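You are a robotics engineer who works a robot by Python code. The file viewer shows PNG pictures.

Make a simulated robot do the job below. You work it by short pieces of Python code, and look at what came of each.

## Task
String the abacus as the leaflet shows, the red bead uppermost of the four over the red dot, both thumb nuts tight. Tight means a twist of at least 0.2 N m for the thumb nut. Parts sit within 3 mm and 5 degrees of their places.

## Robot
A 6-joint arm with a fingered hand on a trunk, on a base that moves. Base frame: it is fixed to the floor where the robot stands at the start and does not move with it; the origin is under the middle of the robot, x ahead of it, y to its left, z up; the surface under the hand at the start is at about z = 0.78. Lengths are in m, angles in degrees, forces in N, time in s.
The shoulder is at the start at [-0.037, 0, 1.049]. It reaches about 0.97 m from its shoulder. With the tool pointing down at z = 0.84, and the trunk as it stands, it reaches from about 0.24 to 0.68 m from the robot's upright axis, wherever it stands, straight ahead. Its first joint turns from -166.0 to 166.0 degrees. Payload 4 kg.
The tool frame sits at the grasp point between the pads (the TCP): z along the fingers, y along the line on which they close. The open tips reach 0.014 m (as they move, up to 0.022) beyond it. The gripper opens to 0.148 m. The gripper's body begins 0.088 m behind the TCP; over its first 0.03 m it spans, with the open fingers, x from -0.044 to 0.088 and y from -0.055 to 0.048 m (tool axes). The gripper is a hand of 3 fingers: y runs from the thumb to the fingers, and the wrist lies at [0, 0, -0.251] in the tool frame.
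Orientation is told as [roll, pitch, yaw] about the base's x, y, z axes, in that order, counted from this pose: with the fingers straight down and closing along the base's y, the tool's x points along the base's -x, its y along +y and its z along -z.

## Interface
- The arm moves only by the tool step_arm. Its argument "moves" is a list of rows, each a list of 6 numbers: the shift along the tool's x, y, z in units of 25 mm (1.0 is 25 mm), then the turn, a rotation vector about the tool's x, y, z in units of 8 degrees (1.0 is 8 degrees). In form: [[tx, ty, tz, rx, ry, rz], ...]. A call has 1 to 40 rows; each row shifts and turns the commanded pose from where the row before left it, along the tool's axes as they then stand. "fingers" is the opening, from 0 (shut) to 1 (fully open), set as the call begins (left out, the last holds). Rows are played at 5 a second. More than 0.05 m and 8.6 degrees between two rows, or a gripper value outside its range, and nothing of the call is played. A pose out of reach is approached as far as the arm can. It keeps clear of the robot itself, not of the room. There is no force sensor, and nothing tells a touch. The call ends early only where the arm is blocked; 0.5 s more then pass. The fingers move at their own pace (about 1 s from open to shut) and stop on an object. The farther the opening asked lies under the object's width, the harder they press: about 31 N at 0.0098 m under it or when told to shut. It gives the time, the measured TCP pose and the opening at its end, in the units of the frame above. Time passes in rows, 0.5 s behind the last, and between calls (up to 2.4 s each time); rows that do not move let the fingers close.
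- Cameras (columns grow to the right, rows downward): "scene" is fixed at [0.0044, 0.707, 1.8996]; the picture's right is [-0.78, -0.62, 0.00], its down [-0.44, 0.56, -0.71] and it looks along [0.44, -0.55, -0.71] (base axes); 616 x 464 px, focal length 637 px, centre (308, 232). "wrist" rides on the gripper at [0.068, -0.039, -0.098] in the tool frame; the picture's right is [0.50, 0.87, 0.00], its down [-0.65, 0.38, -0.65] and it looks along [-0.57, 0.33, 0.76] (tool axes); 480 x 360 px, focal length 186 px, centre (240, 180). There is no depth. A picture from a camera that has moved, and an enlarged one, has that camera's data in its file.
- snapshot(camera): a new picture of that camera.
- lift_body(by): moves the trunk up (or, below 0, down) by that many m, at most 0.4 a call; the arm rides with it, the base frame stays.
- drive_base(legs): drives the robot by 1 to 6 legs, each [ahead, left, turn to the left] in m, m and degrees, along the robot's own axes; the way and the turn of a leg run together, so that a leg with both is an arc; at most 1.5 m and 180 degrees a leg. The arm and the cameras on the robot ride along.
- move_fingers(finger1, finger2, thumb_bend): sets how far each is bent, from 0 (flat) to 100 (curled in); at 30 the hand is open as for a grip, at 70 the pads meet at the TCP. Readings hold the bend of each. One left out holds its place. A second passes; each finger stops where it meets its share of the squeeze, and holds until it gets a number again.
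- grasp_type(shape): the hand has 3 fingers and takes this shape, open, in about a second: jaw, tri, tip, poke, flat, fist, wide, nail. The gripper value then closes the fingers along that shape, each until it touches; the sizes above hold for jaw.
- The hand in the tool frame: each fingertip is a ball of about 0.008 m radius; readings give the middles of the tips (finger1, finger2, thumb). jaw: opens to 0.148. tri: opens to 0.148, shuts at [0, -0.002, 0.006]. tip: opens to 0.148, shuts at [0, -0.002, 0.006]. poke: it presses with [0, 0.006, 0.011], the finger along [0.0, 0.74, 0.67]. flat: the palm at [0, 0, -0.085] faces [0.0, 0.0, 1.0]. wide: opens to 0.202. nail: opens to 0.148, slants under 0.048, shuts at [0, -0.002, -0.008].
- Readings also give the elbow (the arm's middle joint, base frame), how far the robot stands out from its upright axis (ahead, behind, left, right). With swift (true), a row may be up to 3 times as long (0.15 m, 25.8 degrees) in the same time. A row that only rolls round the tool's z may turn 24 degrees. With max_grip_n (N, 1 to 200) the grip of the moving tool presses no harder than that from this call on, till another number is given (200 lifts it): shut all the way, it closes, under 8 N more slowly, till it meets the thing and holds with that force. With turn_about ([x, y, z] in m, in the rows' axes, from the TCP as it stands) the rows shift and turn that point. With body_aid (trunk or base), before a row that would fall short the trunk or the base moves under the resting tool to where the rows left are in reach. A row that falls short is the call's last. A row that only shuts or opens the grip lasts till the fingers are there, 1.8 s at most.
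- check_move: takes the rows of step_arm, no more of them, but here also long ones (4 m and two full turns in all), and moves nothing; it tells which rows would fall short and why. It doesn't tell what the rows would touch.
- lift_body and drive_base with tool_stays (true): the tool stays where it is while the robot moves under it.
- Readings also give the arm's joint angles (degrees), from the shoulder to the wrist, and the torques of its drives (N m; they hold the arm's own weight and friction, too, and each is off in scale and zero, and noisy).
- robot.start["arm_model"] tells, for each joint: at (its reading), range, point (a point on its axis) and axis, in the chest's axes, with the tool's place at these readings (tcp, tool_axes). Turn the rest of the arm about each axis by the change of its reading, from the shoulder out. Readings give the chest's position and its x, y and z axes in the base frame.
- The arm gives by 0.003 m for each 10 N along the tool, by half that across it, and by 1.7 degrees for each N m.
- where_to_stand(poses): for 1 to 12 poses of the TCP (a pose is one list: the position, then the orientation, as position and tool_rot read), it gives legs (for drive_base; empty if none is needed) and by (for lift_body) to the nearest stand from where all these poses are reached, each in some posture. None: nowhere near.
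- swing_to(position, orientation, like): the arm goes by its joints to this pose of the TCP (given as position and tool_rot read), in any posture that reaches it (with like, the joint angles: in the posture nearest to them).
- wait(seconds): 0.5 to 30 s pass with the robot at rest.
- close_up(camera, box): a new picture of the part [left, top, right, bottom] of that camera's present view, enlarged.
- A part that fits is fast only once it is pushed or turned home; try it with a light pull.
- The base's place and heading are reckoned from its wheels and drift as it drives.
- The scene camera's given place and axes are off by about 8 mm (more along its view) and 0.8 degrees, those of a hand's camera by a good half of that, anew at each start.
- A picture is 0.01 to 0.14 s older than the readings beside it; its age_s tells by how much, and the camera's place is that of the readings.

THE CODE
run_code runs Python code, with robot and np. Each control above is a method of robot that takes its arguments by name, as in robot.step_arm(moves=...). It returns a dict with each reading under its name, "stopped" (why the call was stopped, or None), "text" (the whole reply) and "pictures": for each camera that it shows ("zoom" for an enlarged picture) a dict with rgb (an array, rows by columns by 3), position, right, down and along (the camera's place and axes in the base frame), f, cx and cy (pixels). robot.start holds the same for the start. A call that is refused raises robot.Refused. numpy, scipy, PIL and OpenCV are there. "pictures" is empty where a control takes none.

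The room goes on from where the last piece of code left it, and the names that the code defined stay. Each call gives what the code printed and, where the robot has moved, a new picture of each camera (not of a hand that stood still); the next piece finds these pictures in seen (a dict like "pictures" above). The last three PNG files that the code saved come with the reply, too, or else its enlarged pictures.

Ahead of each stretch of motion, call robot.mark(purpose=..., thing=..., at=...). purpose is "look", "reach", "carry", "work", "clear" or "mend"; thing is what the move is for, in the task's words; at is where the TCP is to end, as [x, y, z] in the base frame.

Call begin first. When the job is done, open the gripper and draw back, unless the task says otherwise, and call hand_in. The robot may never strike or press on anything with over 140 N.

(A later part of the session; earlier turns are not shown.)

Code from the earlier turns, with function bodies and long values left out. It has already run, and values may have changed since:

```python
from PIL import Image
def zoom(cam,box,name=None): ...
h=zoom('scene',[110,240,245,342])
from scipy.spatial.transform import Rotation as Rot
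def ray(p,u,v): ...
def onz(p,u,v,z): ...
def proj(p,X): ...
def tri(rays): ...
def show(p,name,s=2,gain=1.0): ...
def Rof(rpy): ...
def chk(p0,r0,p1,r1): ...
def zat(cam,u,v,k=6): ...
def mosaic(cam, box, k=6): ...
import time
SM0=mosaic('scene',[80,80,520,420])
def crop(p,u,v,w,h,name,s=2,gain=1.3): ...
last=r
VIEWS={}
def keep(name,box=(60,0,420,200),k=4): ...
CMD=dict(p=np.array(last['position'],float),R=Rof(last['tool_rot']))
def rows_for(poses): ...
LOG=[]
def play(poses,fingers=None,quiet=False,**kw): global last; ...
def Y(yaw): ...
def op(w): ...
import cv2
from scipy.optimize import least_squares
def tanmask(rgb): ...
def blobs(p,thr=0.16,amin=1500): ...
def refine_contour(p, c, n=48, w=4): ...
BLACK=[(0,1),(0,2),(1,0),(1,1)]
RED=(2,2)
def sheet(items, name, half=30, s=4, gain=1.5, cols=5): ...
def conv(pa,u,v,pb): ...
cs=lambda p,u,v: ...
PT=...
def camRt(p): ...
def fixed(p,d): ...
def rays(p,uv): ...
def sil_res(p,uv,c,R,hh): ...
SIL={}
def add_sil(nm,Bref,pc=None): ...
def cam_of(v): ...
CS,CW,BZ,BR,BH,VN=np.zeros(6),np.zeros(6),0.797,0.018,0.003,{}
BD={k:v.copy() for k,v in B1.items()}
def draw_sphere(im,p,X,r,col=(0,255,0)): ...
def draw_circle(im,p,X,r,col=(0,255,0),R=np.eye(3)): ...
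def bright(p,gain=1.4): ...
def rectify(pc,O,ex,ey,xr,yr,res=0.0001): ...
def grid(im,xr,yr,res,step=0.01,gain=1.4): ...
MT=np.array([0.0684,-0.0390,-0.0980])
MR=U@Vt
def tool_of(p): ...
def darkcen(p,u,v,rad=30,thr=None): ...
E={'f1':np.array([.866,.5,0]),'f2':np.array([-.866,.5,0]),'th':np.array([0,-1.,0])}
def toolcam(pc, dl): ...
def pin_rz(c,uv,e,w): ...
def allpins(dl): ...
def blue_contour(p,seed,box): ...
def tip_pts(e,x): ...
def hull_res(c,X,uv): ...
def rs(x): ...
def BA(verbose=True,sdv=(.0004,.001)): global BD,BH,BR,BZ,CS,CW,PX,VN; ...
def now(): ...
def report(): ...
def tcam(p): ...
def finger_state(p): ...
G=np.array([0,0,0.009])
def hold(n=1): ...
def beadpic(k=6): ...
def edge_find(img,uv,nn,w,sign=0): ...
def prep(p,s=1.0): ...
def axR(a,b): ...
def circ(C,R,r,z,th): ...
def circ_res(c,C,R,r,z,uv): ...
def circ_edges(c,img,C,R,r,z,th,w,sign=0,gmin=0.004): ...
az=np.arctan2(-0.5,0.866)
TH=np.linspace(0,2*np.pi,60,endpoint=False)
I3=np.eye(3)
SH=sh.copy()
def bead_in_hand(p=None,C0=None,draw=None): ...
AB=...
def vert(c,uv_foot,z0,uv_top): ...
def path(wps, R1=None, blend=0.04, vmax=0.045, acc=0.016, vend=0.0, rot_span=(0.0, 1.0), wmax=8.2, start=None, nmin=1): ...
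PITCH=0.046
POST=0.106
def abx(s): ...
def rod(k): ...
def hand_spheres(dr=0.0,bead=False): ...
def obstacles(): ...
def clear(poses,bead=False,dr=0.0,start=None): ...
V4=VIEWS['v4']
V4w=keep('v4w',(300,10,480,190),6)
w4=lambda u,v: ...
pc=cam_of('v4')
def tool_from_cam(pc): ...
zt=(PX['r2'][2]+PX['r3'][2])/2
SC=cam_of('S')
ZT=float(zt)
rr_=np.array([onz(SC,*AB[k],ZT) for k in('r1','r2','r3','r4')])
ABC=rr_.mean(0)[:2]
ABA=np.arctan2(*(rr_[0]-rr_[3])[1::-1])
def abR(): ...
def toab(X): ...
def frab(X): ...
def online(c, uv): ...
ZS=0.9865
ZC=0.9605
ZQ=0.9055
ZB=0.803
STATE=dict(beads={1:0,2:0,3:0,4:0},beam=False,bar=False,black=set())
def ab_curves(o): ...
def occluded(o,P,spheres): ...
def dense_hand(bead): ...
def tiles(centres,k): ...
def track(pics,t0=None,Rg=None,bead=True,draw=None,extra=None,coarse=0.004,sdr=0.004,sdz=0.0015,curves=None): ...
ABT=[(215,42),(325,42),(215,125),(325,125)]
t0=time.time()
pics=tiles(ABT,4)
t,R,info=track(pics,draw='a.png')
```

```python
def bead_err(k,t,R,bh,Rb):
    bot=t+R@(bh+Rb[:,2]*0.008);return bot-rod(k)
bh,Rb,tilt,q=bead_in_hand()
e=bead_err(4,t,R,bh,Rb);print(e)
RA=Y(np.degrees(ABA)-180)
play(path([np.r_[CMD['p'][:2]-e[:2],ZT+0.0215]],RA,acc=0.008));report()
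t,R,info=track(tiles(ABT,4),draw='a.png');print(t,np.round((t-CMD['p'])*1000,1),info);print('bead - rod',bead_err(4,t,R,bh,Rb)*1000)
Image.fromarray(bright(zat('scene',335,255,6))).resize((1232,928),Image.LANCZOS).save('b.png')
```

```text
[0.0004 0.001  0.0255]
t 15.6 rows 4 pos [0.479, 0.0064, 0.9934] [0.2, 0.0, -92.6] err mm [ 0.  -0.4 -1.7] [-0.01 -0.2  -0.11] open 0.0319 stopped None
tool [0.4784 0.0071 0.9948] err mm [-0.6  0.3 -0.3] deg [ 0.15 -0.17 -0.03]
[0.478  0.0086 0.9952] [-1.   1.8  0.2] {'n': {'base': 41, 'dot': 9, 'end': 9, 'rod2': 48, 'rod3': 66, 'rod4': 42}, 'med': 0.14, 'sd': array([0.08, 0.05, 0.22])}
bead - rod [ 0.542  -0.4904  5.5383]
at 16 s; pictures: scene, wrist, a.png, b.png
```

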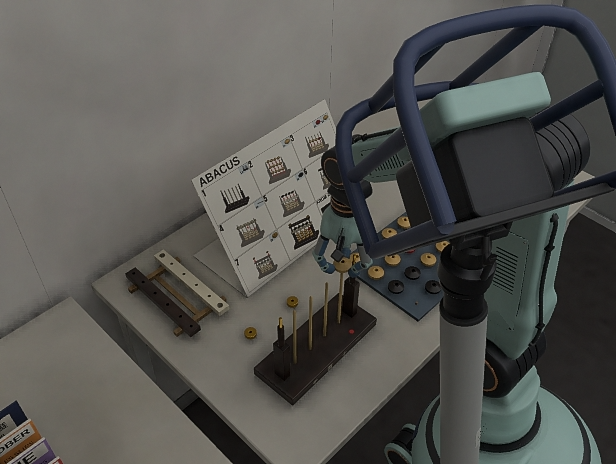

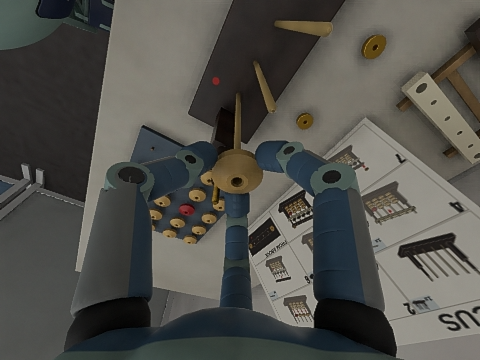

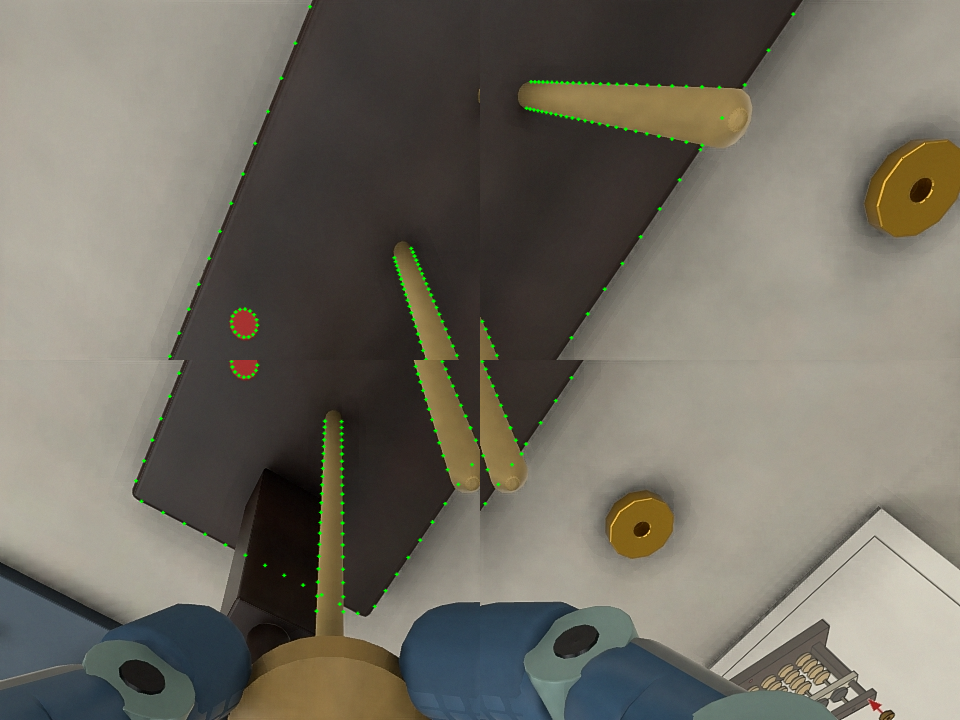

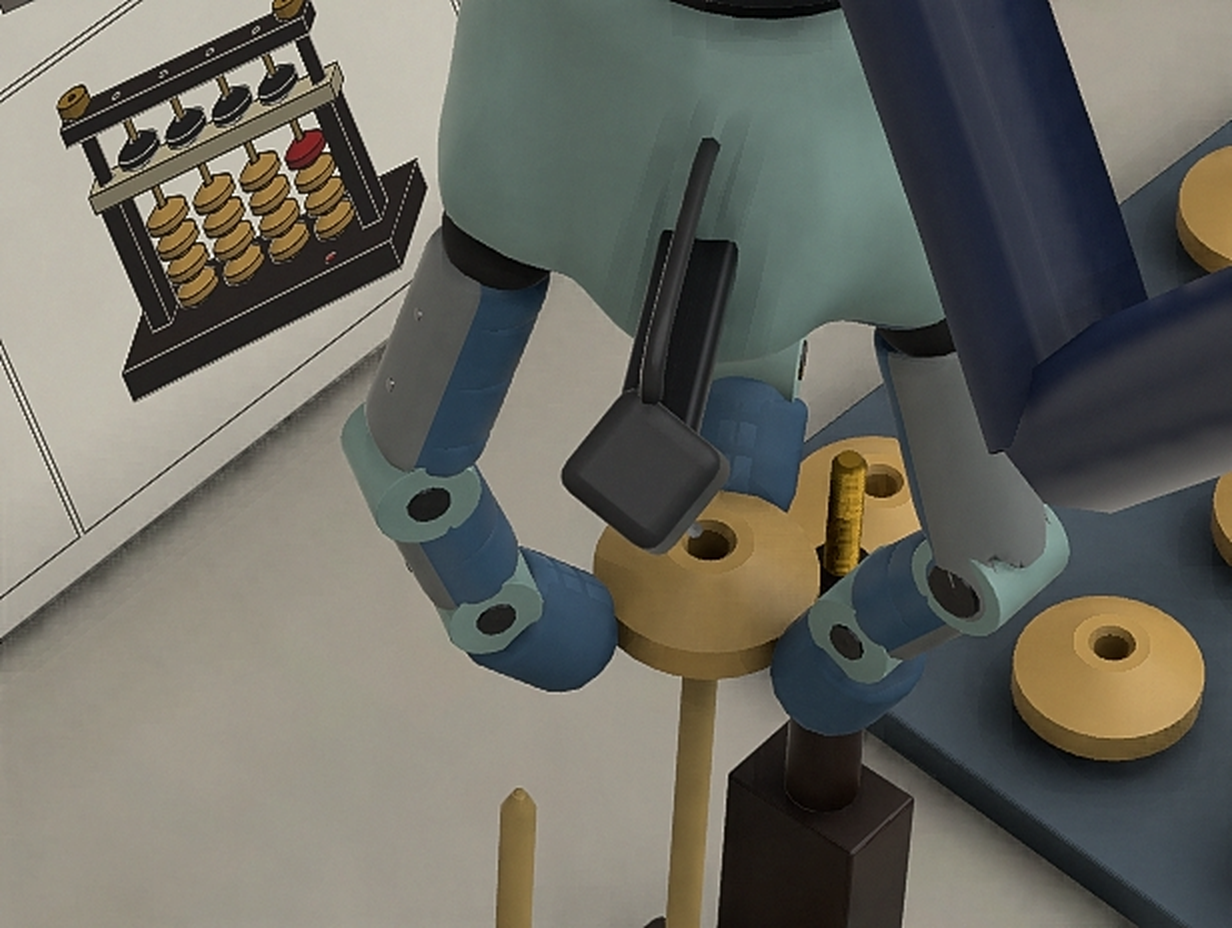

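```python
e=bead_err(4,t,R,bh,Rb)
play(path([np.r_[CMD['p'][:2]-e[:2]*0.8,ZT+0.001]],acc=0.008))
t,R,info=track(tiles(ABT,4));b2=bead_in_hand(draw='a.png');print(t,np.round((t-CMD['p'])*1000,1),info,b2[0],b2[2:]);print('bead - rod',bead_err(4,t,R,b2[0],b2[1])*1000)
Image.fromarray(bright(zat('scene',335,260,6))).resize((1232,928),Image.LANCZOS).save('b.png')
```

```text
t 16.8 rows 4 pos [0.478, 0.0075, 0.9727] [0.2, 0.0, -92.6] err mm [-0.6  0.3 -1.9] [-0.01 -0.2  -0.11] open 0.0319 stopped None
[0.4776 0.0089 0.9746] [-0.9  1.7  0. ] {'n': {'base': 41, 'dot': 15, 'end': 6, 'rod2': 48, 'rod3': 69, 'rod4': 36}, 'med': 0.16, 'sd': array([0.07, 0.04, 0.2 ])} [-0.0002  0.0014  0.0082] (array([0.5308, 0.4912]), 0.9583333333333334)
bead - rod [  0.2089  -0.1518 -15.1313]
at 17 s; pictures: scene, wrist, a.png, b.png
```

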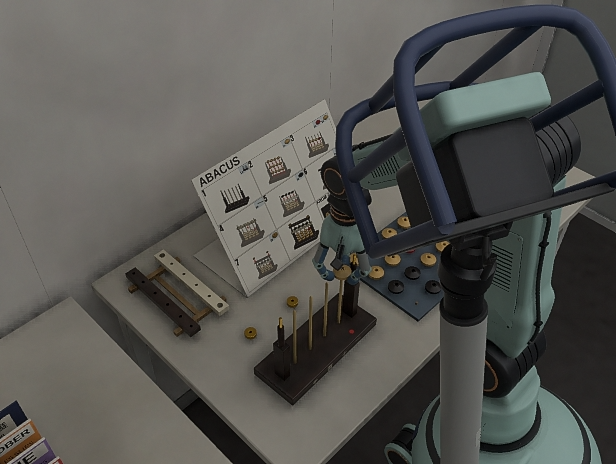

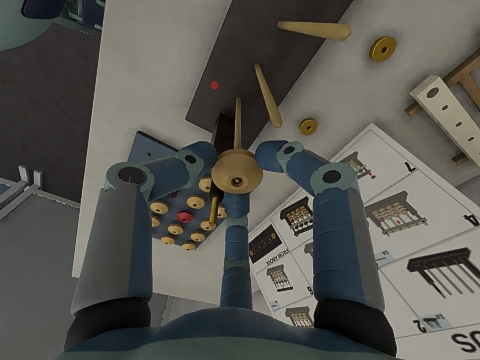

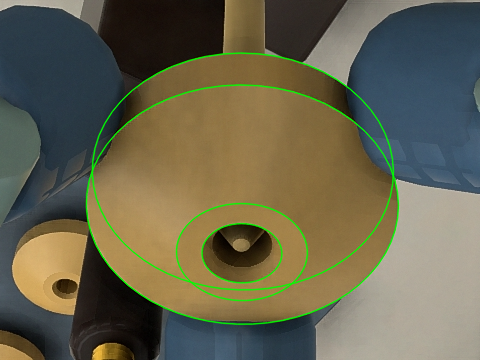

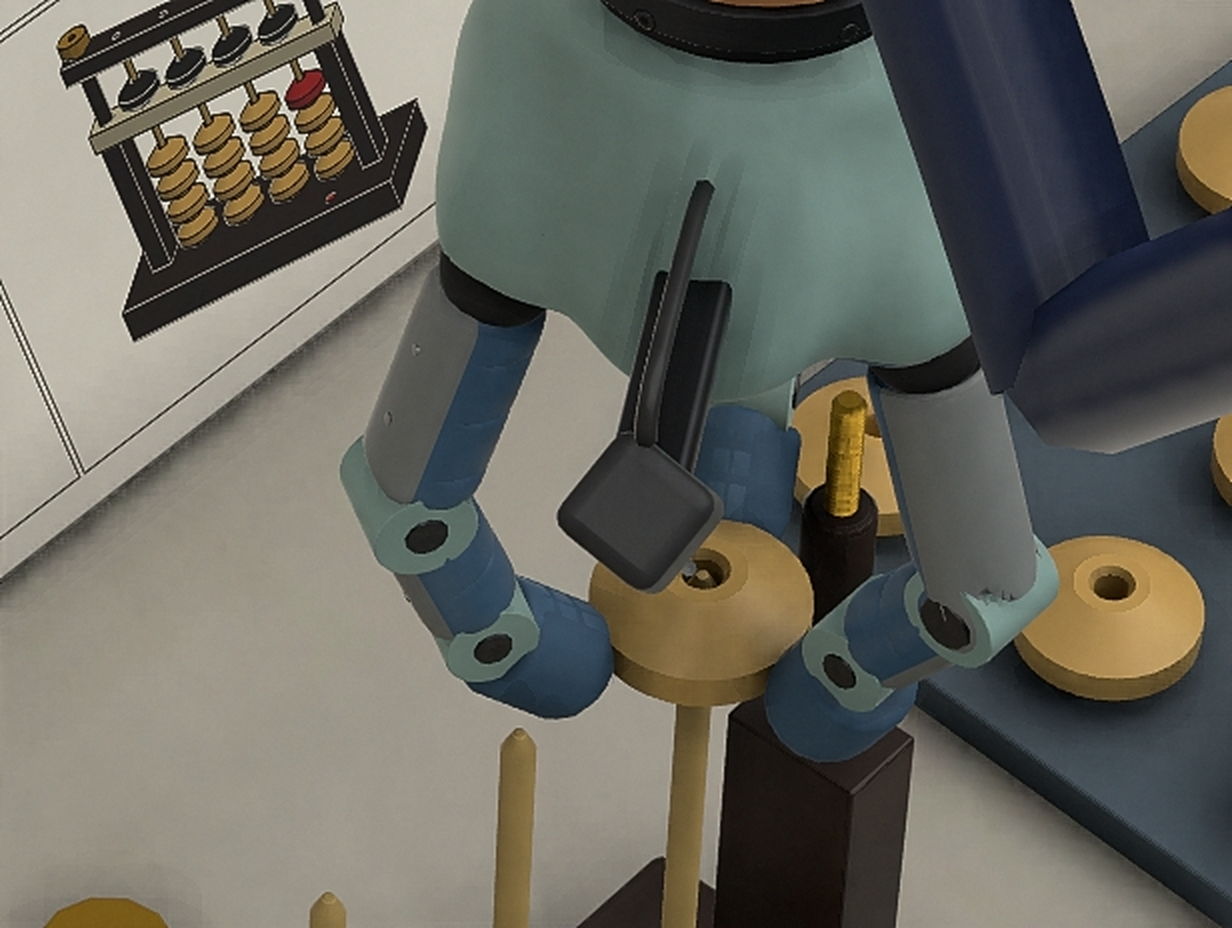

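```python
robot.mark(purpose='clear',thing='tan bead on the right-hand rod',at=list(map(float,CMD['p'])))
WOPEN=0.047
play(hold(),fingers=op(WOPEN));print(last['bend'],last['fingertips']);STATE['beads'][4]=1
# black beads from the regular grid
ks=[k for k in BD if k not in BLACK];A_=np.array([[1,*k] for k in ks],float);co=np.linalg.lstsq(A_,np.array([BD[k] for k in ks]),rcond=None)[0]
print('grid resid',np.abs(A_@co-np.array([BD[k] for k in ks])).max(),co)
for k in BLACK: BD[k]=np.array([1,*k])@co
LEFT=set(BD)-{(0,0)}
prof=np.array([[0,.01],[.0075,.01],[.0184,.0033],[.0184,-.0033],[.0075,-.01],[0,-.01]]);prof=np.concatenate([np.linspace(a,b,12) for a,b in zip(prof[:-1],prof[1:])])
FS=np.array([e*r_+[0,0,z_] for k,e in E.items() for r_,z_ in np.linspace((.0335,.009),(.047,-.006) if k!='th' else(.041,-.009),6)])
def tray_clear(k,yaw,left):
    X=BD[k]-Y(yaw)@G+FS@Y(yaw).T;m=0.02
    for j in left:
        if j==k or np.linalg.norm(BD[j]-BD[k])>0.09: continue
        d=X-BD[j];q=np.stack([np.linalg.norm(d[:,:2],axis=1),d[:,2]],1);m=min(m,np.linalg.norm(q[:,None]-prof[None],axis=2).min()-0.0094)
    return m
def best_yaw(k,left):
    ys=np.arange(-135,-50,1.5);cl=np.array([tray_clear(k,y,left) for y in ys]);sc=np.minimum(cl,0.007)-np.abs(ys+92.5)*3e-5
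    return float(ys[sc.argmax()]),float(cl[sc.argmax()]),sc.max()
left=set(LEFT);ORDER=[]
for n in range(1,20):
    cand=[k for k in left if k not in BLACK and k!=RED] if n<16 and n!=12 else ([RED] if n==12 else list(left))
    k=max(cand,key=lambda k:best_yaw(k,left)[2]+1e-4*BD[k][1]);y,cl,_=best_yaw(k,left);left.remove(k);ORDER.append((k,y,4-n%4));print(n,k,y,round(cl*1000,1),'rod',4-n%4)
Image.fromarray(bright(zat('scene',330,310,5))).resize((1232,928),Image.LANCZOS).save('b.png')
```

```text
t 17.8 rows 1 pos [0.478, 0.0075, 0.9729] [0.2, 0.0, -92.6] err mm [-0.6  0.3 -1.7] [-0.01 -0.2  -0.11] open 0.0455 stopped None
[57.0, 57.0, 58.0] [[0.027, 0.0164, 0.006], [-0.0262, 0.0164, 0.0059], [-0.0003, -0.0325, 0.006]]
grid resid 5.290097396637439e-05 [[ 0.3824 -0.1529  0.7974]
 [ 0.0597 -0.0059 -0.    ]
 [-0.0059 -0.0598 -0.    ]]
1 (0, 4) -99.0 7.3 rod 3
2 (0, 3) -99.0 7.3 rod 2
3 (1, 4) -99.0 7.3 rod 1
4 (1, 3) -99.0 7.3 rod 4
5 (2, 4) -99.0 7.4 rod 3
6 (2, 3) -99.0 7.3 rod 2
7 (3, 4) -99.0 7.3 rod 1
8 (3, 3) -99.0 7.4 rod 4
9 (3, 0) -64.5 7.2 rod 3
10 (2, 0) -64.5 7.1 rod 2
11 (3, 1) -64.5 7.1 rod 1
12 (2, 2) -124.5 5.8 rod 4
13 (3, 2) -93.0 20.0 rod 3
14 (2, 1) -64.5 7.1 rod 2
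15 (1, 2) -127.5 7.5 rod 1
16 (1, 0) -91.5 7.8 rod 4
17 (0, 1) -91.5 7.8 rod 3
18 (1, 1) -93.0 20.0 rod 2
19 (0, 2) -93.0 20.0 rod 1
at 18 s; pictures: scene, wrist, b.png
```

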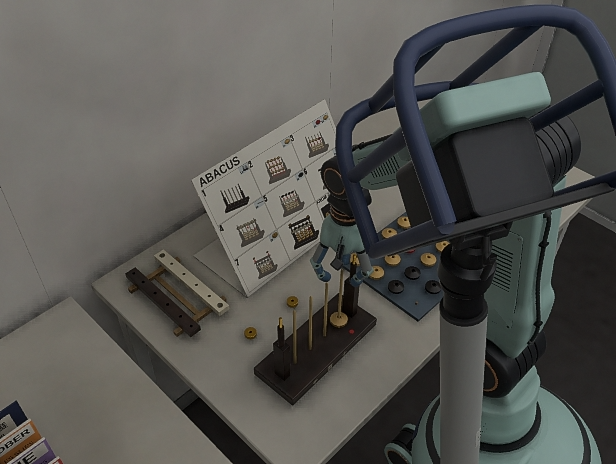

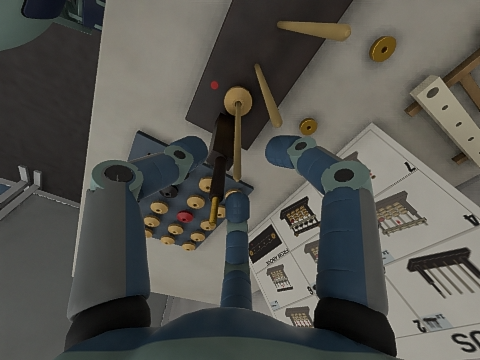

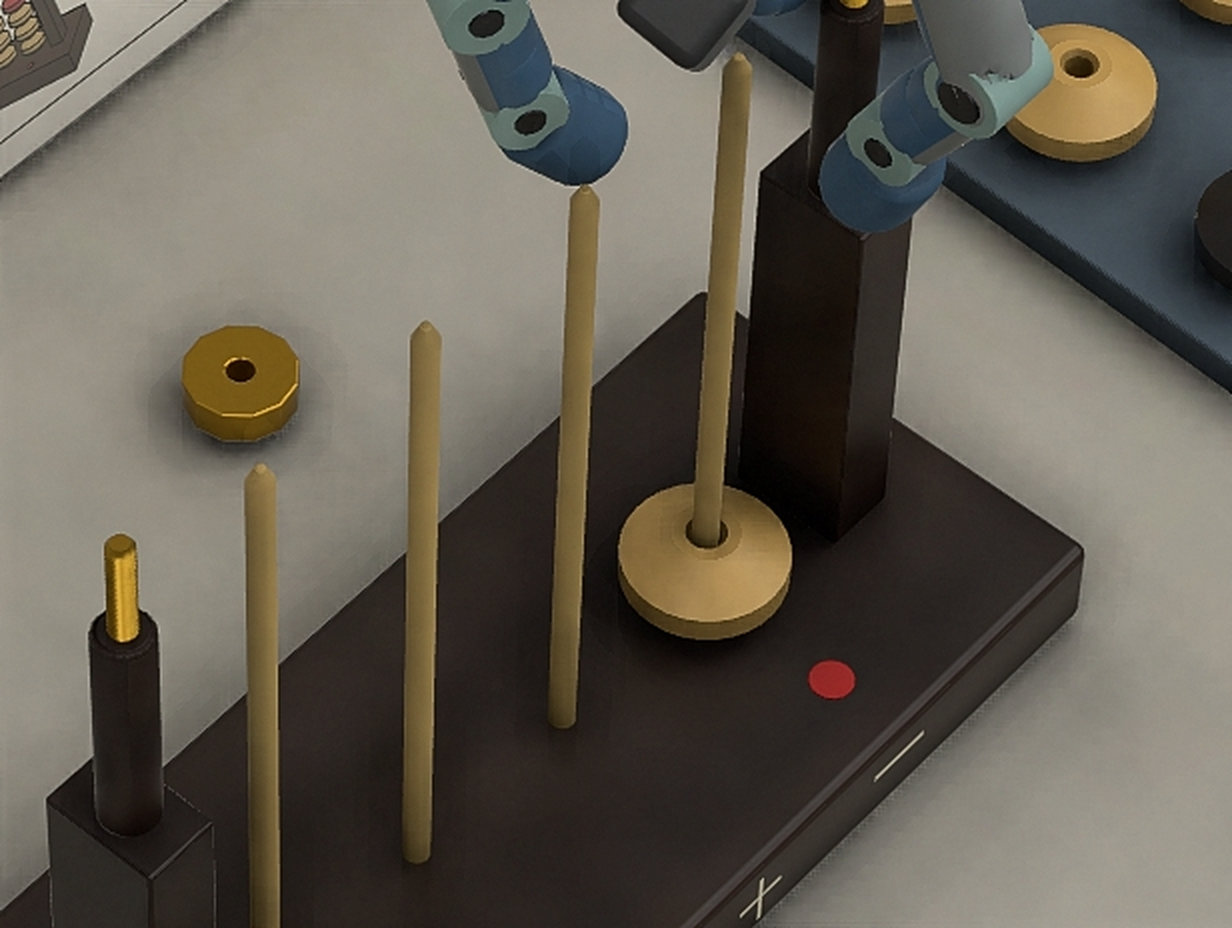

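```python
def obstacles():
    O=[(rod(k)[:2],ZT,.003,'rod%d'%k) for k in(1,2,3,4)]
    for s in(POST,-POST): O+=[(abx(s),ZS,.003,'stud'),(abx(s),ZC,.0065,'round'),(abx(s),ZQ+(0.012 if STATE['beam'] else 0),.019 if STATE['beam'] else .0166,'post')]
    return O
def lagged(poses,start,tau):
    P=np.array([start[0]]+[p for p,_ in poses]+[poses[-1][0]]*3);Rs=[start[1]]+[R for _,R in poses]+[poses[-1][1]]*3
    ts=np.arange(0,len(P)-1,0.125);X=np.stack([np.interp(ts,np.arange(len(P)),P[:,j]) for j in range(3)],1)
    if tau>0:
        a=0.125*0.2/(tau+0.125*0.2)
        for n in range(1,len(X)): X[n]=X[n-1]+a*(X[n]-X[n-1])
    return X,[Rs[max(0,int(round(t-tau/0.2)))] for t in ts]
def clear(poses,bead=False,start=None,near=None,dr=0.0):
    # smallest gap to rods and posts, for the plain and a lagging path; close over the rod 'near' the tight standing gap is not counted
    S=hand_spheres(dr,bead);start=start or (CMD['p'],CMD['R']);best=(9,)
    for tau in(0,0.16):
        X,Rs=lagged(poses,start,tau)
        W=np.array([p+S[:,:3]@R.T for p,R in zip(X,Rs)])
        use=np.ones(len(X),bool) if near is None else np.linalg.norm(X[:,:2]-near[:2],axis=1)>0.0025
        for xy,zt_,r_,nm in obstacles():
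            dd=(np.hypot(np.maximum(np.linalg.norm(W[...,:2]-xy,axis=2)-r_,0),np.maximum(W[...,2]-zt_,0))-S[:,3])[use]
            if dd.size and dd.min()<best[0]: best=(round(float(dd.min()),4),nm,tau,np.round(X[use][dd.min(1).argmin()],3))
    return best
def arc(a,b,R1,bead,to_rod,**kw):
    # a: start, b: end; one of them over a rod, the other at the tray
    rd,tr=(b,a) if to_rod else (a,b);out=None
    for zt_ in(1.022,1.03,1.04,1.05):
      for fr in np.arange(0.1,0.95,0.05):
        w=[np.r_[rd[:2],zt_+0.008],np.r_[rd[:2]+(tr[:2]-rd[:2])*fr,zt_],np.r_[tr[:2],BZ+0.085]]
        if to_rod: ps=path(w[::-1]+[b],R1,blend=[(0.04,0.06),0.07,(0.05,0.03)],rot_span=(0.12,0.8),**kw)
        else: ps=path(w+[b],R1,blend=[(0.022,0.04),0.07,(0.06,0.04)],rot_span=(0.2,0.85),**kw)
        c=clear(ps,bead,near=rd)
        if c[0]>0.004 and clear_far(ps,bead,rd)>0.011: return ps,c
    raise RuntimeError('no clear path')
def clear_far(ps,bead,rd):
    S=hand_spheres(0,bead);best=9
    for tau in(0,0.16):
        X,Rs=lagged(ps,(CMD['p'],CMD['R']),tau);use=np.linalg.norm(X[:,:2]-rd[:2],axis=1)>0.02
        W=np.array([p+S[:,:3]@R.T for p,R in zip(X,Rs)])[use]
        for xy,zt_,r_,nm in obstacles(): best=min(best,(np.hypot(np.maximum(np.linalg.norm(W[...,:2]-xy,axis=2)-r_,0),np.maximum(W[...,2]-zt_,0))-S[:,3]).min())
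    return best
def bead_free(k,draw=None):
    # a bead on the tray, in the tool frame, from one close-up
    C=CMD['R'].T@(BD[k]-CMD['p']);uv=proj(tcam(dict(f=186.,cx=240,cy=180)),C);p=zat('wrist',uv[0],uv[1]+3,6);c=tcam(p);img=prep(p)
    far=az+np.pi+np.linspace(-1.3,1.3,40);nr=az+np.linspace(-0.55,0.55,16);M=[(BR,-SH[0],np.r_[far,nr]),(BR,SH[0],nr),(SH[2],-SH[1],TH),(SH[3],-SH[1],TH)]
    imb=prep(p,2.0);gx,gy=np.gradient(imb,axis=1),np.gradient(imb,axis=0);gm=np.minimum(np.sqrt((gx**2+gy**2).sum(2)),0.1);best=(-1,)
    P=np.concatenate([circ(np.zeros(3),I3,r,z,th) for r,z,th in M])
    for dx in np.arange(-.005,.0051,.0003):
        for dy in np.arange(-.005,.0051,.0003):
            u=proj(c,P+C+[dx,dy,0]).astype(int);sc=gm[np.clip(u[:,1],0,359),np.clip(u[:,0],0,479)].sum()
            if sc>best[0]: best=(sc,C+[dx,dy,0])
    x=best[1]
    for w in(6,4,2.5):
        obs=[circ_edges(c,img,x,I3,r,z,th,w) for r,z,th in M]
        s=least_squares(lambda x:np.concatenate([circ_res(c,x,I3,r,z,o) for (r,z,_),o in zip(M,obs)]+[[(x[2]-C[2])/0.001]]),x,x_scale=.001,loss='cauchy');x=s.x
    if draw:
        im=bright(p,1.6)
        for r,z,_ in M: draw_circle(im,c,x+[0,0,z],r)
        Image.fromarray(im).save(draw)
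    return x,float((np.abs(s.fun)<1.2).sum()/len(P))
NAME=lambda k:'black bead' if k in BLACK else 'red bead' if k==RED else 'tan bead'
TRAYERR={}
G=np.array([0,0,0.0083])
def reach(k,yaw,hover=0.022,bias=np.zeros(3)):
    R=Y(yaw);tgt=BD[k]-R@G
    ps,c=arc(CMD['p'],tgt-bias+[0,0,hover],R,False,False,acc=(0.016,0.012))
    ck=robot.check_move(moves=rows_for(ps))['text'].split('\n')[0];assert ck.startswith('every'),ck
    robot.mark(purpose='reach',thing=NAME(k),at=list(map(float,tgt)))
    play(ps,quiet=True);x,q=bead_free(k,'a.png');err=BD[k]-R@x-CMD['p'];TRAYERR[k,hover]=err
    print('reach',k,'rows',len(ps),'gap',c[0],'true-cmd',np.round(err*1000,1),'q',round(q,2),'open',last['opening'],last['bend']);return x,q,err
k,yaw,rd=ORDER[0];x_,q,err=reach(k,yaw)
```

```text
reach (0, 4) rows 16 gap 0.0056 true-cmd [ 1.   0.2 -1.2] q 0.94 open 0.0459 [57.0, 57.0, 58.0]
at 22 s; pictures: scene, wrist, a.png
```

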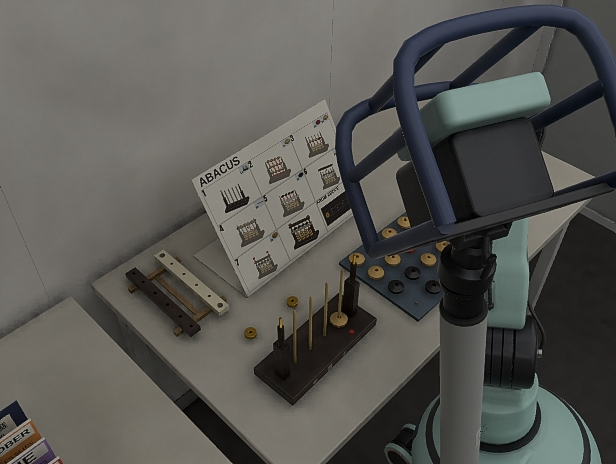

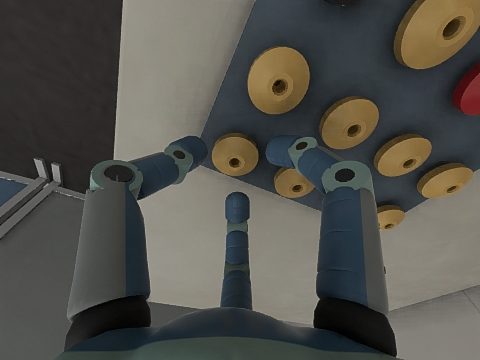

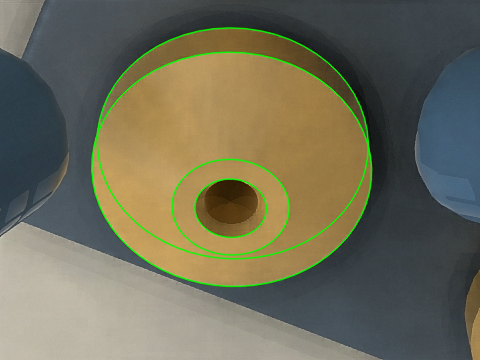

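```python
def down(k,x):
    play(path([CMD['p']+CMD['R']@(x-G)],acc=0.01),quiet=True)
def grip(k):
    play(hold(),fingers=0,max_grip_n=10,quiet=True)
    bh,Rb,tilt,q=bead_in_hand();print('grip',k,'open',last['opening'],'bead in hand',np.round(bh*1000,1),np.round(tilt,1),round(q,2))
    assert 0.028<last['opening']<0.038 and q>0.6 and np.abs(tilt).max()<3,'grip'
    LEFT.discard(k);return bh,Rb
BIAS={k:np.array([-0.001,0.0018,0]) for k in(1,2,3,4)};RODN={1:'left-hand rod',2:'second rod',3:'third rod',4:'rod over the red dot'}
def carry(k,rd,bh,Rb):
    tgt=rod(rd)-RA@(bh+Rb[:,2]*0.008)*[1,1,0]+[0,0,0.024]
    ps,c=arc(CMD['p'],tgt-BIAS[rd]*[1,1,0],RA,True,True,acc=(0.016,0.010))
    ck=robot.check_move(moves=rows_for(ps))['text'].split('\n')[0];assert ck.startswith('every'),ck
    robot.mark(purpose='carry',thing=NAME(k)+' onto the '+RODN[rd],at=list(map(float,np.r_[tgt[:2],ZT])))
    play(ps,quiet=True);return measure(rd,len(ps),c)
def measure(rd,*a):
    t,R,info=track(tiles(ABT,4),t0=CMD['p']+BIAS[rd],draw='b.png');bh,Rb,tilt,q=bead_in_hand(draw='a.png');e=bead_err(rd,t,R,bh,Rb)
    print('over rod',rd,a[:1],'true-cmd',np.round((t-CMD['p'])*1000,1),'bead-rod',np.round(e*1000,1),'tilt',np.round(tilt,1),'q',round(q,2),info)
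    return t,R,e,q,info
down(k,x_);print(bead_free(k));bh,Rb=grip(k);t,R,e,q,info=carry(k,rd,bh,Rb)
```

```text
(array([-0.0005,  0.0004,  0.0088]), 0.9739583333333334)
grip (0, 4) open 0.0303 bead in hand [-0.2  1.4  8.8] [0.3 0.3] 0.96
over rod 3 (17,) true-cmd [-0.3  0.2  0.4] bead-rod [ 1.1 -2.   8.4] tilt [1.1 0.9] q 0.94 {'n': {'base': 49, 'dot': 9, 'rod1': 48, 'rod2': 66, 'rod3': 44, 'rod4': 21}, 'med': 0.13, 'sd': array([0.07, 0.05, 0.25])}
at 27 s; pictures: scene, wrist, b.png, a.png
```

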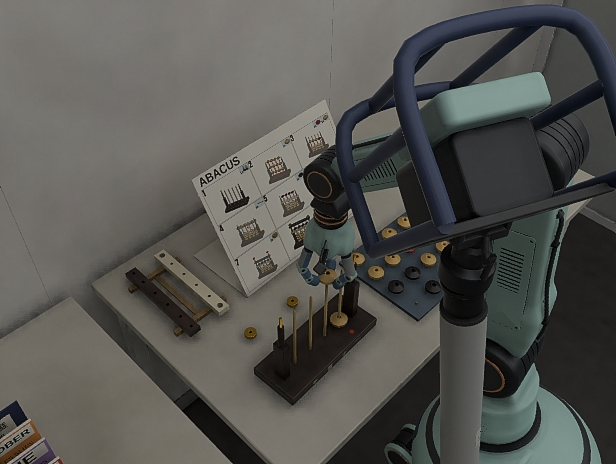

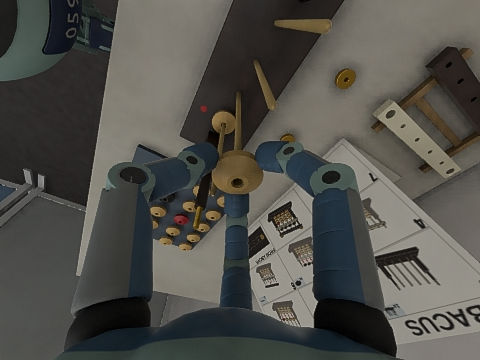

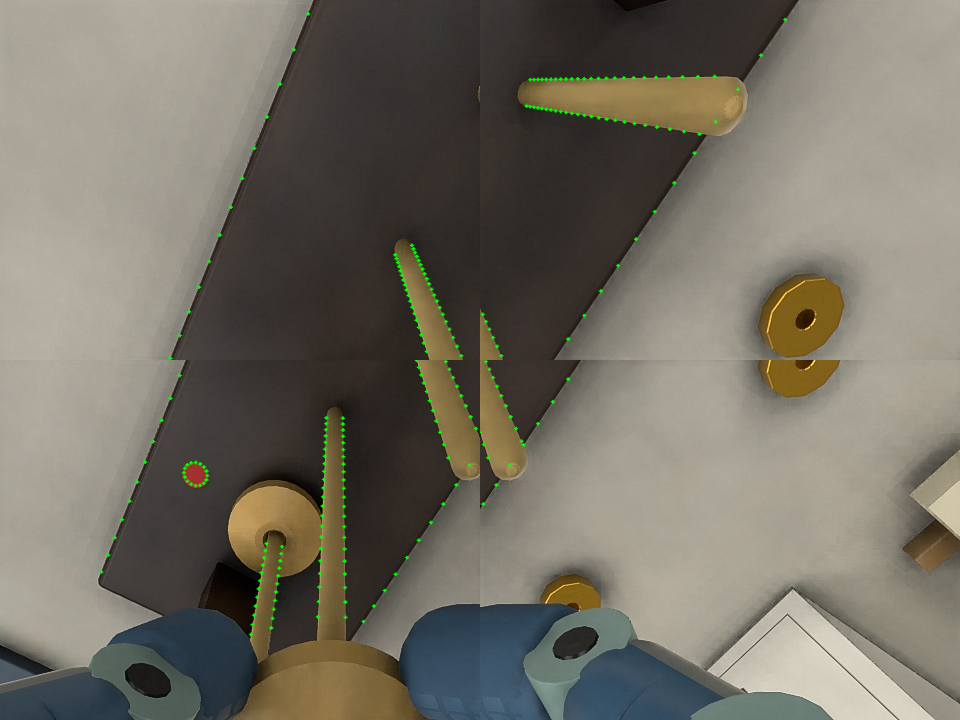

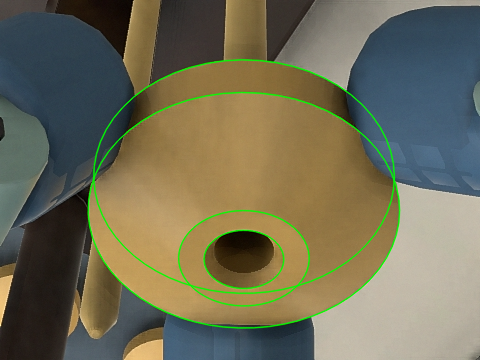

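```python
for k_ in BIAS: BIAS[k_]=np.array([-0.0005,0.0006,0])
def insert(rd,e):
    xy=CMD['p'][:2]-e[:2];z0=CMD['p'][2];z1=z0-e[2]-0.0155
    play([(np.r_[xy,z0-0.0015],RA),(np.r_[xy,z0-0.006],RA),(np.r_[xy,z0-0.014],RA),(np.r_[xy,z1+0.003],RA),(np.r_[xy,z1],RA)],quiet=True)
def release(k,rd):
    robot.mark(purpose='clear',thing=NAME(k)+' on the '+RODN[rd],at=list(map(float,CMD['p'])))
    play(hold(),fingers=op(WOPEN),quiet=True)
    if k in BLACK: STATE['black'].add(rd)
    else: STATE['beads'][rd]+=1
insert(rd,e);t,R,e,q,info=measure(rd)
# watch on the abacus: its left end in the scene view against the first picture
REF=zat('scene',285,365,6)
def moved():
    p=zat('scene',285,365,6);a,b=[cv2.GaussianBlur(np.log(x['rgb'].astype(np.float32).mean(2)+12),(0,0),1) for x in(REF,p)];out=[]
    for u,v in((125,235),(352,435),(285,20)):
        t_=a[max(v-25,8):v+20,u-25:u+25];m=cv2.matchTemplate(b[max(v-25,8)-8:v+28,u-33:u+33],t_,cv2.TM_CCOEFF_NORMED);j,i_=np.unravel_index(m.argmax(),m.shape);out.append((int(i_-8),int(j-8),round(float(m.max()),2)))
    return out
Image.fromarray(bright(REF)).save('c.png')
```

```text
over rod 3 () true-cmd [-0.9  0.7 -0.2] bead-rod [ -0.5   0.5 -16. ] tilt [0.9 0.4] q 0.93 {'n': {'base': 43, 'dot': 9, 'rod1': 48, 'rod2': 70, 'rod3': 35, 'rod4': 13}, 'med': 0.12, 'sd': array([0.07, 0.04, 0.22])}
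at 29 s; pictures: scene, wrist, b.png, a.png, c.png
```

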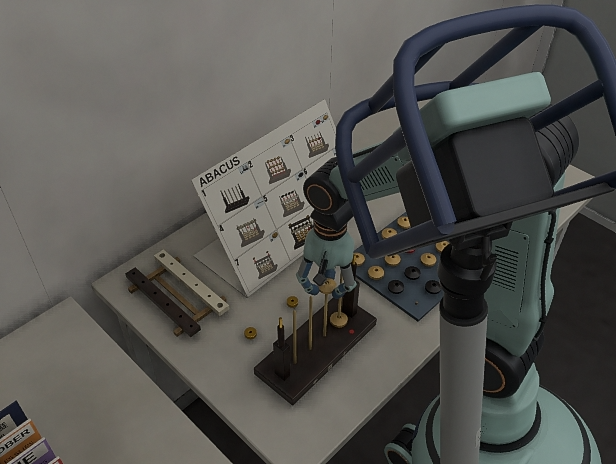

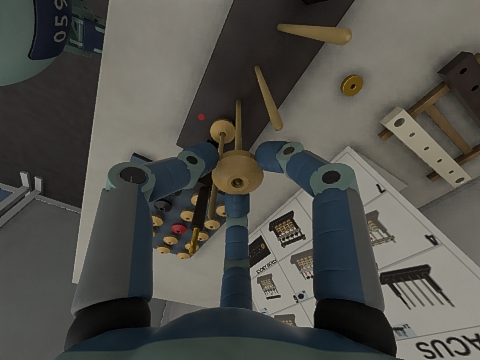

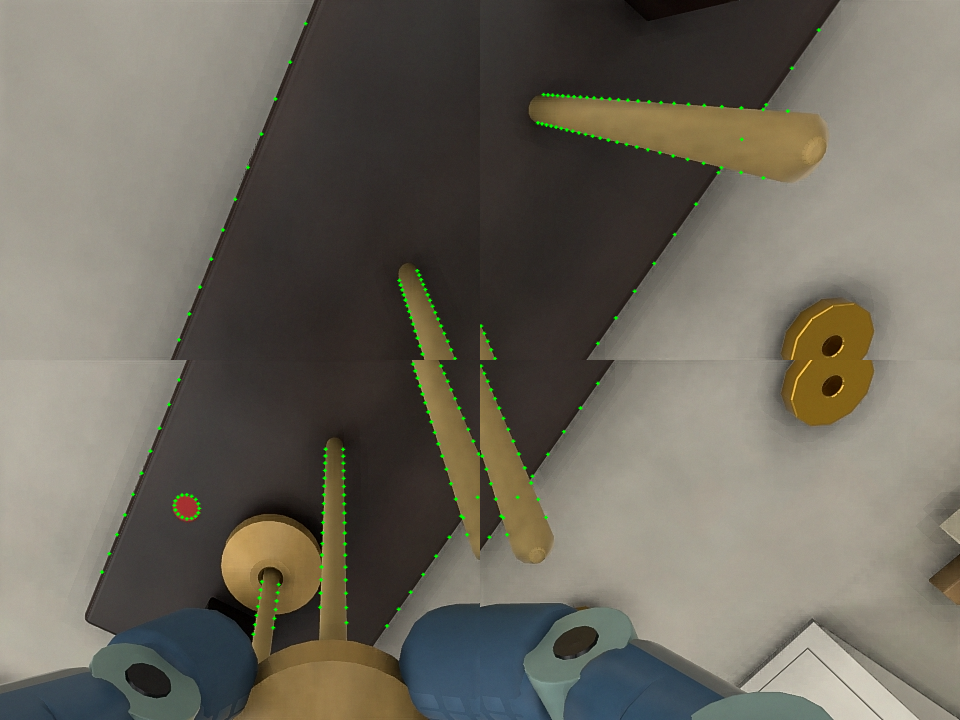

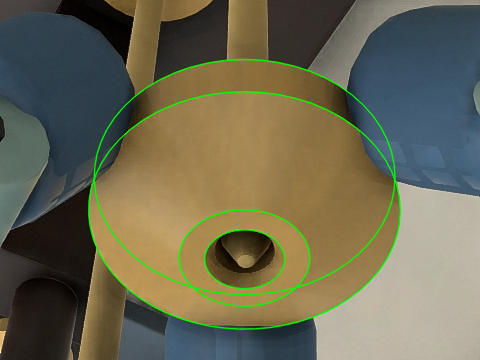

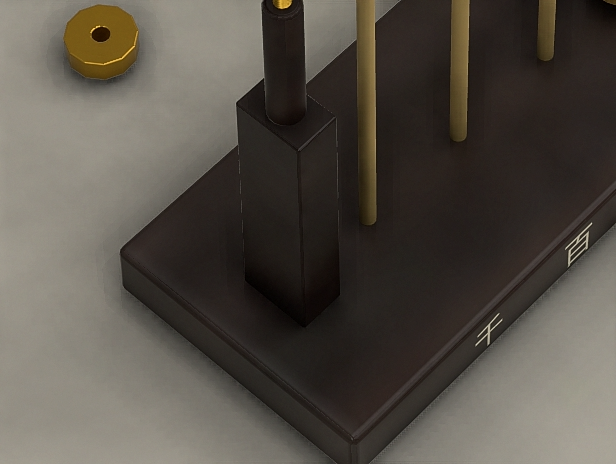

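```python
def moved():
    out=[]
    for uv,ks in(((275,385),('bBLt','bFLb')),((365,325),('bFRt','dot'))):
        p=zat('scene',*uv,6)
        for kk in ks:
            u0,v0=[int(round(a)) for a in AB[kk]];u1,v1=conv(SM0,u0,v0,p)
            a=np.log(SM0['rgb'][v0-20:v0+20,u0-20:u0+20].astype(np.float32).mean(2)+12)
            b=np.log(cv2.getRectSubPix(p['rgb'],(80,80),(u1-.5,v1-.5)).astype(np.float32).mean(2)+12)
            m=cv2.matchTemplate(b,a,cv2.TM_CCOEFF_NORMED);j,i_=np.unravel_index(m.argmax(),m.shape);out.append((int(i_-20),int(j-20),round(float(m.max()),2)))
    return out
def thread(k,rd,e,q,info):
    assert np.linalg.norm(e[:2])<0.004 and 0.005<e[2]<0.012 and q>0.6 and info['med']<0.5 and info['sd'][:2].max()<0.3,'hover'
    insert(rd,e*[.85,.85,1]);t,R,e,q,info=measure(rd)
    assert np.linalg.norm(e[:2])<0.0015 and e[2]<-0.012,'not threaded'
    release(k,rd)
def cycle(n):
    k,yaw,rd=ORDER[n-1];print('--- bead',n+1)
    x,q,err=reach(k,yaw,hover=0.0);assert q>0.6
    print('bead in tool',np.round(x*1000,1))
    if np.linalg.norm((x-G)[:2])>0.0022 or not -0.0022<(x-G)[2]<0.0013: down(k,x);print('corrected',bead_free(k))
    bh,Rb=grip(k);t,R,e,q,info=carry(k,rd,bh,Rb);thread(k,rd,e,q,info);print('abacus shift px',moved(),'t',last['clock'])
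release(k,rd);print(moved())
cycle(2)
```

```text
[(0, 0, 1.0), (0, 0, 1.0), (0, 0, 1.0), (0, 0, 0.99)]
--- bead 3
reach (0, 3) rows 16 gap 0.0111 true-cmd [ 1.6 -0.7 -0.2] q 0.97 open 0.0475 [58.0, 57.0, 57.0]
bead in tool [ 0.5 -1.7  8.1]
grip (0, 3) open 0.038 bead in hand [ 0.9 -2.6  8.7] [1.2 1.7] 0.98
Traceback (most recent call last):
  File "code37", line 24, in <module>
    cycle(2)
    ~~~~~^^^
  File "code37", line 22, in cycle
    bh,Rb=grip(k);t,R,e,q,info=carry(k,rd,bh,Rb);thread(k,rd,e,q,info);print('abacus shift px',moved(),'t',last['clock'])
          ~~~~^^^
  File "code35", line 7, in grip
    assert 0.028<last['opening']<0.038 and q>0.6 and np.abs(tilt).max()<3,'grip'
           ^^^^^^^^^^^^^^^^^^^^^^^^^^^^^^^^^^^^^^^^^^^^^^^^^^^^^^^^^^^^^^
AssertionError: grip
at 34 s; pictures: scene, wrist, a.png
```

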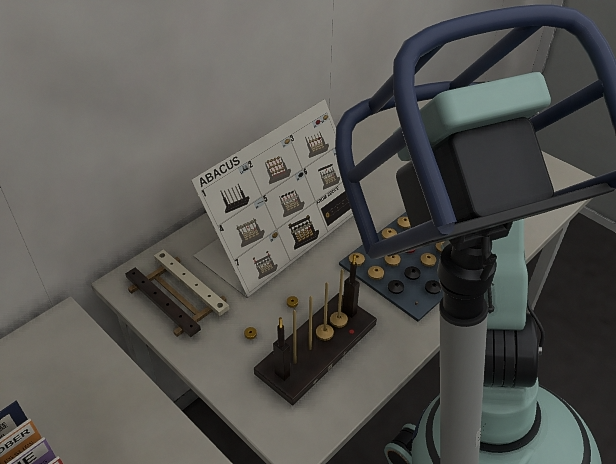

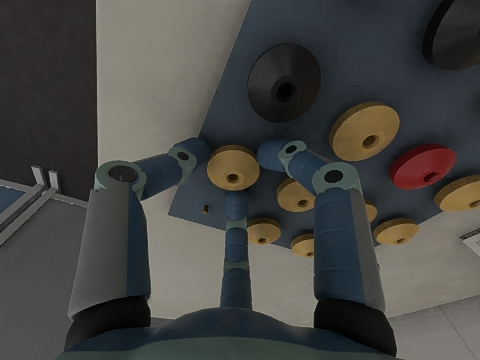

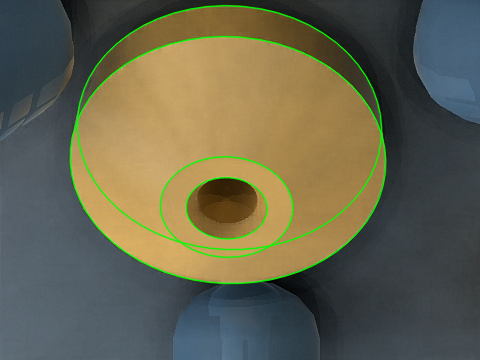

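```python
print(last['text']);print([ (l[2]['clock'],l[2]['opening'],l[2]['bend']) for l in LOG[-8:]])
print(robot.check_move(moves=[[0]*6])['text'])
p=beadpic();show(p,'a.png',2,1.6)
```

```text
clock: 34.4
position: [0.3665, -0.3346, 0.805]
tool_rot: [0.6, -0.4, -98.9]
opening: 0.038
shape: jaw
bend: [61.0, 59.0, 59.0]
fingertips: [[0.0222, 0.013, 0.0064], [-0.0246, 0.0138, 0.007], [-0.0001, -0.0287, 0.0063]]
joint angles: [60.1, 27.6, 0.0, 118.9, 18.9, 29.0, -67.2]
joint torques: [0.72, -12.14, -0.26, -0.24, -0.12, 1.0, 0.03]
elbow: [0.3015, -0.1369, 1.3381]
joints allow a turn about the tool's z of: [240.0, -100.0]
trunk travel left (down, up): [-0.2, 0.117]
robot x, y, heading: [0.1803, 0.0411, 0.1]
stands out: [0.26, 0.309, 0.356, 0.44]
chest position: [0.1155, 0.0388, 1.0535]
chest axes: [[0.9839, 0.0017, -0.1788], [-0.0017, 1.0, 0.0], [0.1788, 0.0003, 0.9839]]
[(21.6, 0.0459, [57.0, 57.0, 58.0]), (22.5, 0.0459, [57.0, 57.0, 58.0]), (23.6, 0.0303, [62.0, 61.0, 61.0]), (27.3, 0.0315, [62.0, 61.0, 61.0]), (28.6, 0.0316, [62.0, 61.0, 61.0]), (29.6, 0.0471, [57.0, 57.0, 57.0]), (33.1, 0.0475, [58.0, 57.0, 57.0]), (34.4, 0.038, [61.0, 59.0, 59.0])]
every row is in reach
fingertips at the last pose, as now bent (base frame): [[0.38, -0.313, 0.798], [0.374, -0.358, 0.797], [0.336, -0.328, 0.798]]
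at 34 s; pictures: scene, wrist, a.png
```

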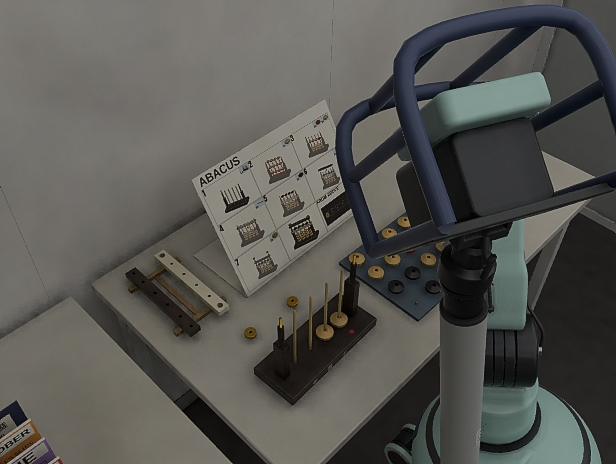

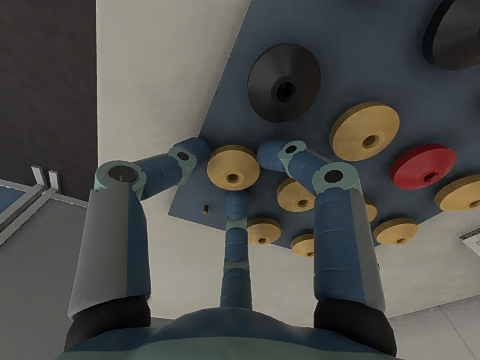

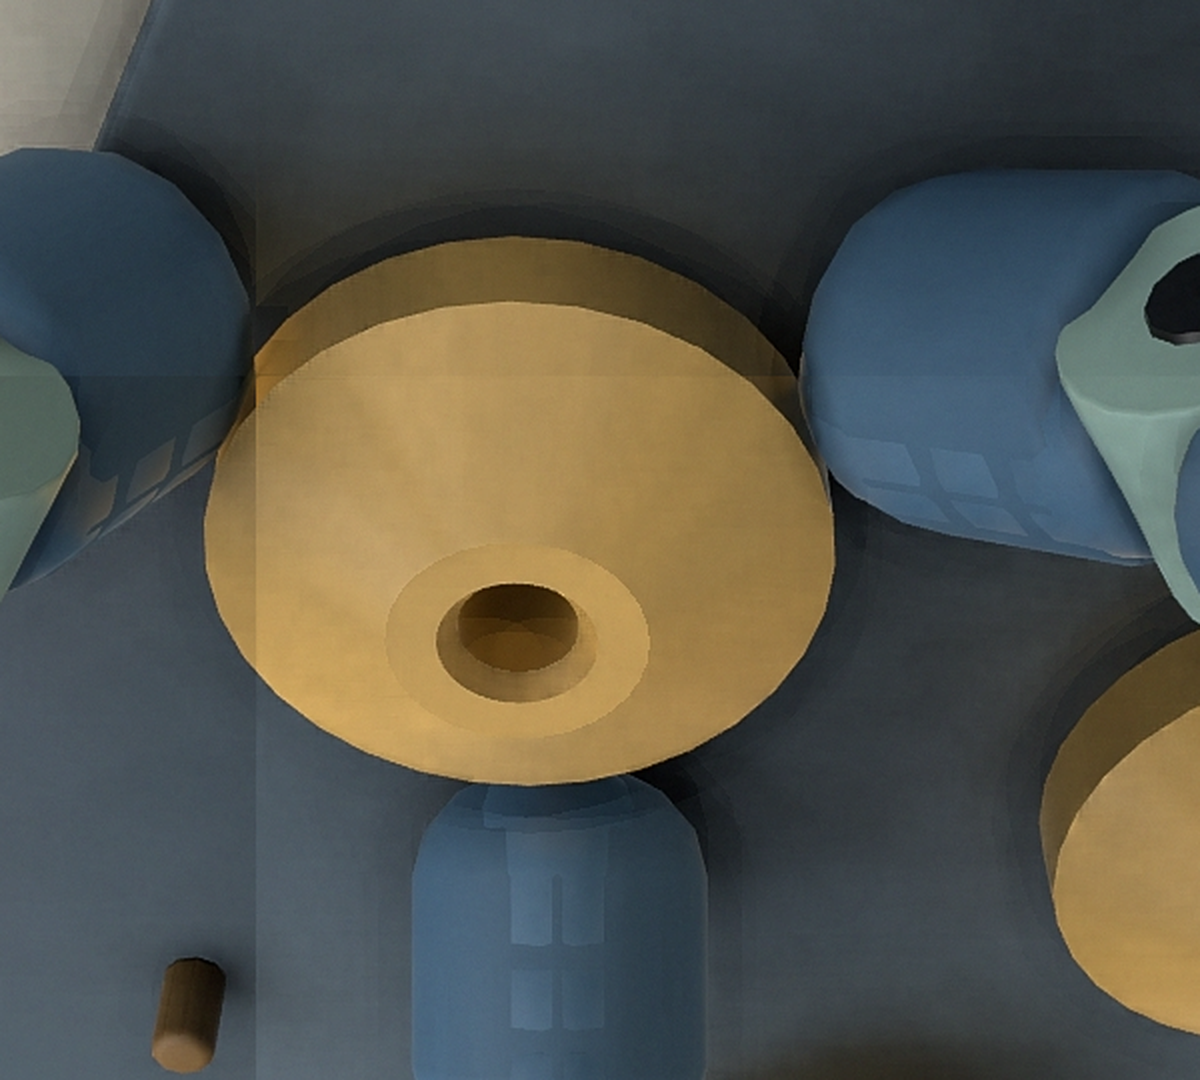

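```python
G=np.array([0,0,0.0097])
robot.mark(purpose='mend',thing='grip on the tan bead',at=list(map(float,CMD['p']+[0,0,0.0014])))
q_=CMD['p']+CMD['R']@np.array([0.0004,-0.0015,-0.0014])
play([(q_,CMD['R']),(q_,CMD['R']),(q_,CMD['R'])]);print(last['bend'],last['joint torques'])
print(bead_in_hand());p=beadpic();show(p,'a.png',2,1.6)
```

```text
t 35.5 rows 3 pos [0.3643, -0.3331, 0.8054] [0.1, 0.0, -98.9] err mm [ 0.9 -1.5 -1.7] [-0.02 -0.1   0.1 ] open 0.0349 stopped None
[63.0, 64.0, 59.0] [2.1, -15.0, -0.26, -2.31, -0.21, 0.7, 0.0]
(array([ 0.0011, -0.0021,  0.0081]), array([[ 0.9998,  0.0002, -0.0215],
       [ 0.0002,  0.9998,  0.0218],
       [ 0.0215, -0.0218,  0.9995]]), array([-1.2493, -1.2297]), 0.9427083333333334)
at 36 s; pictures: scene, wrist, a.png
```

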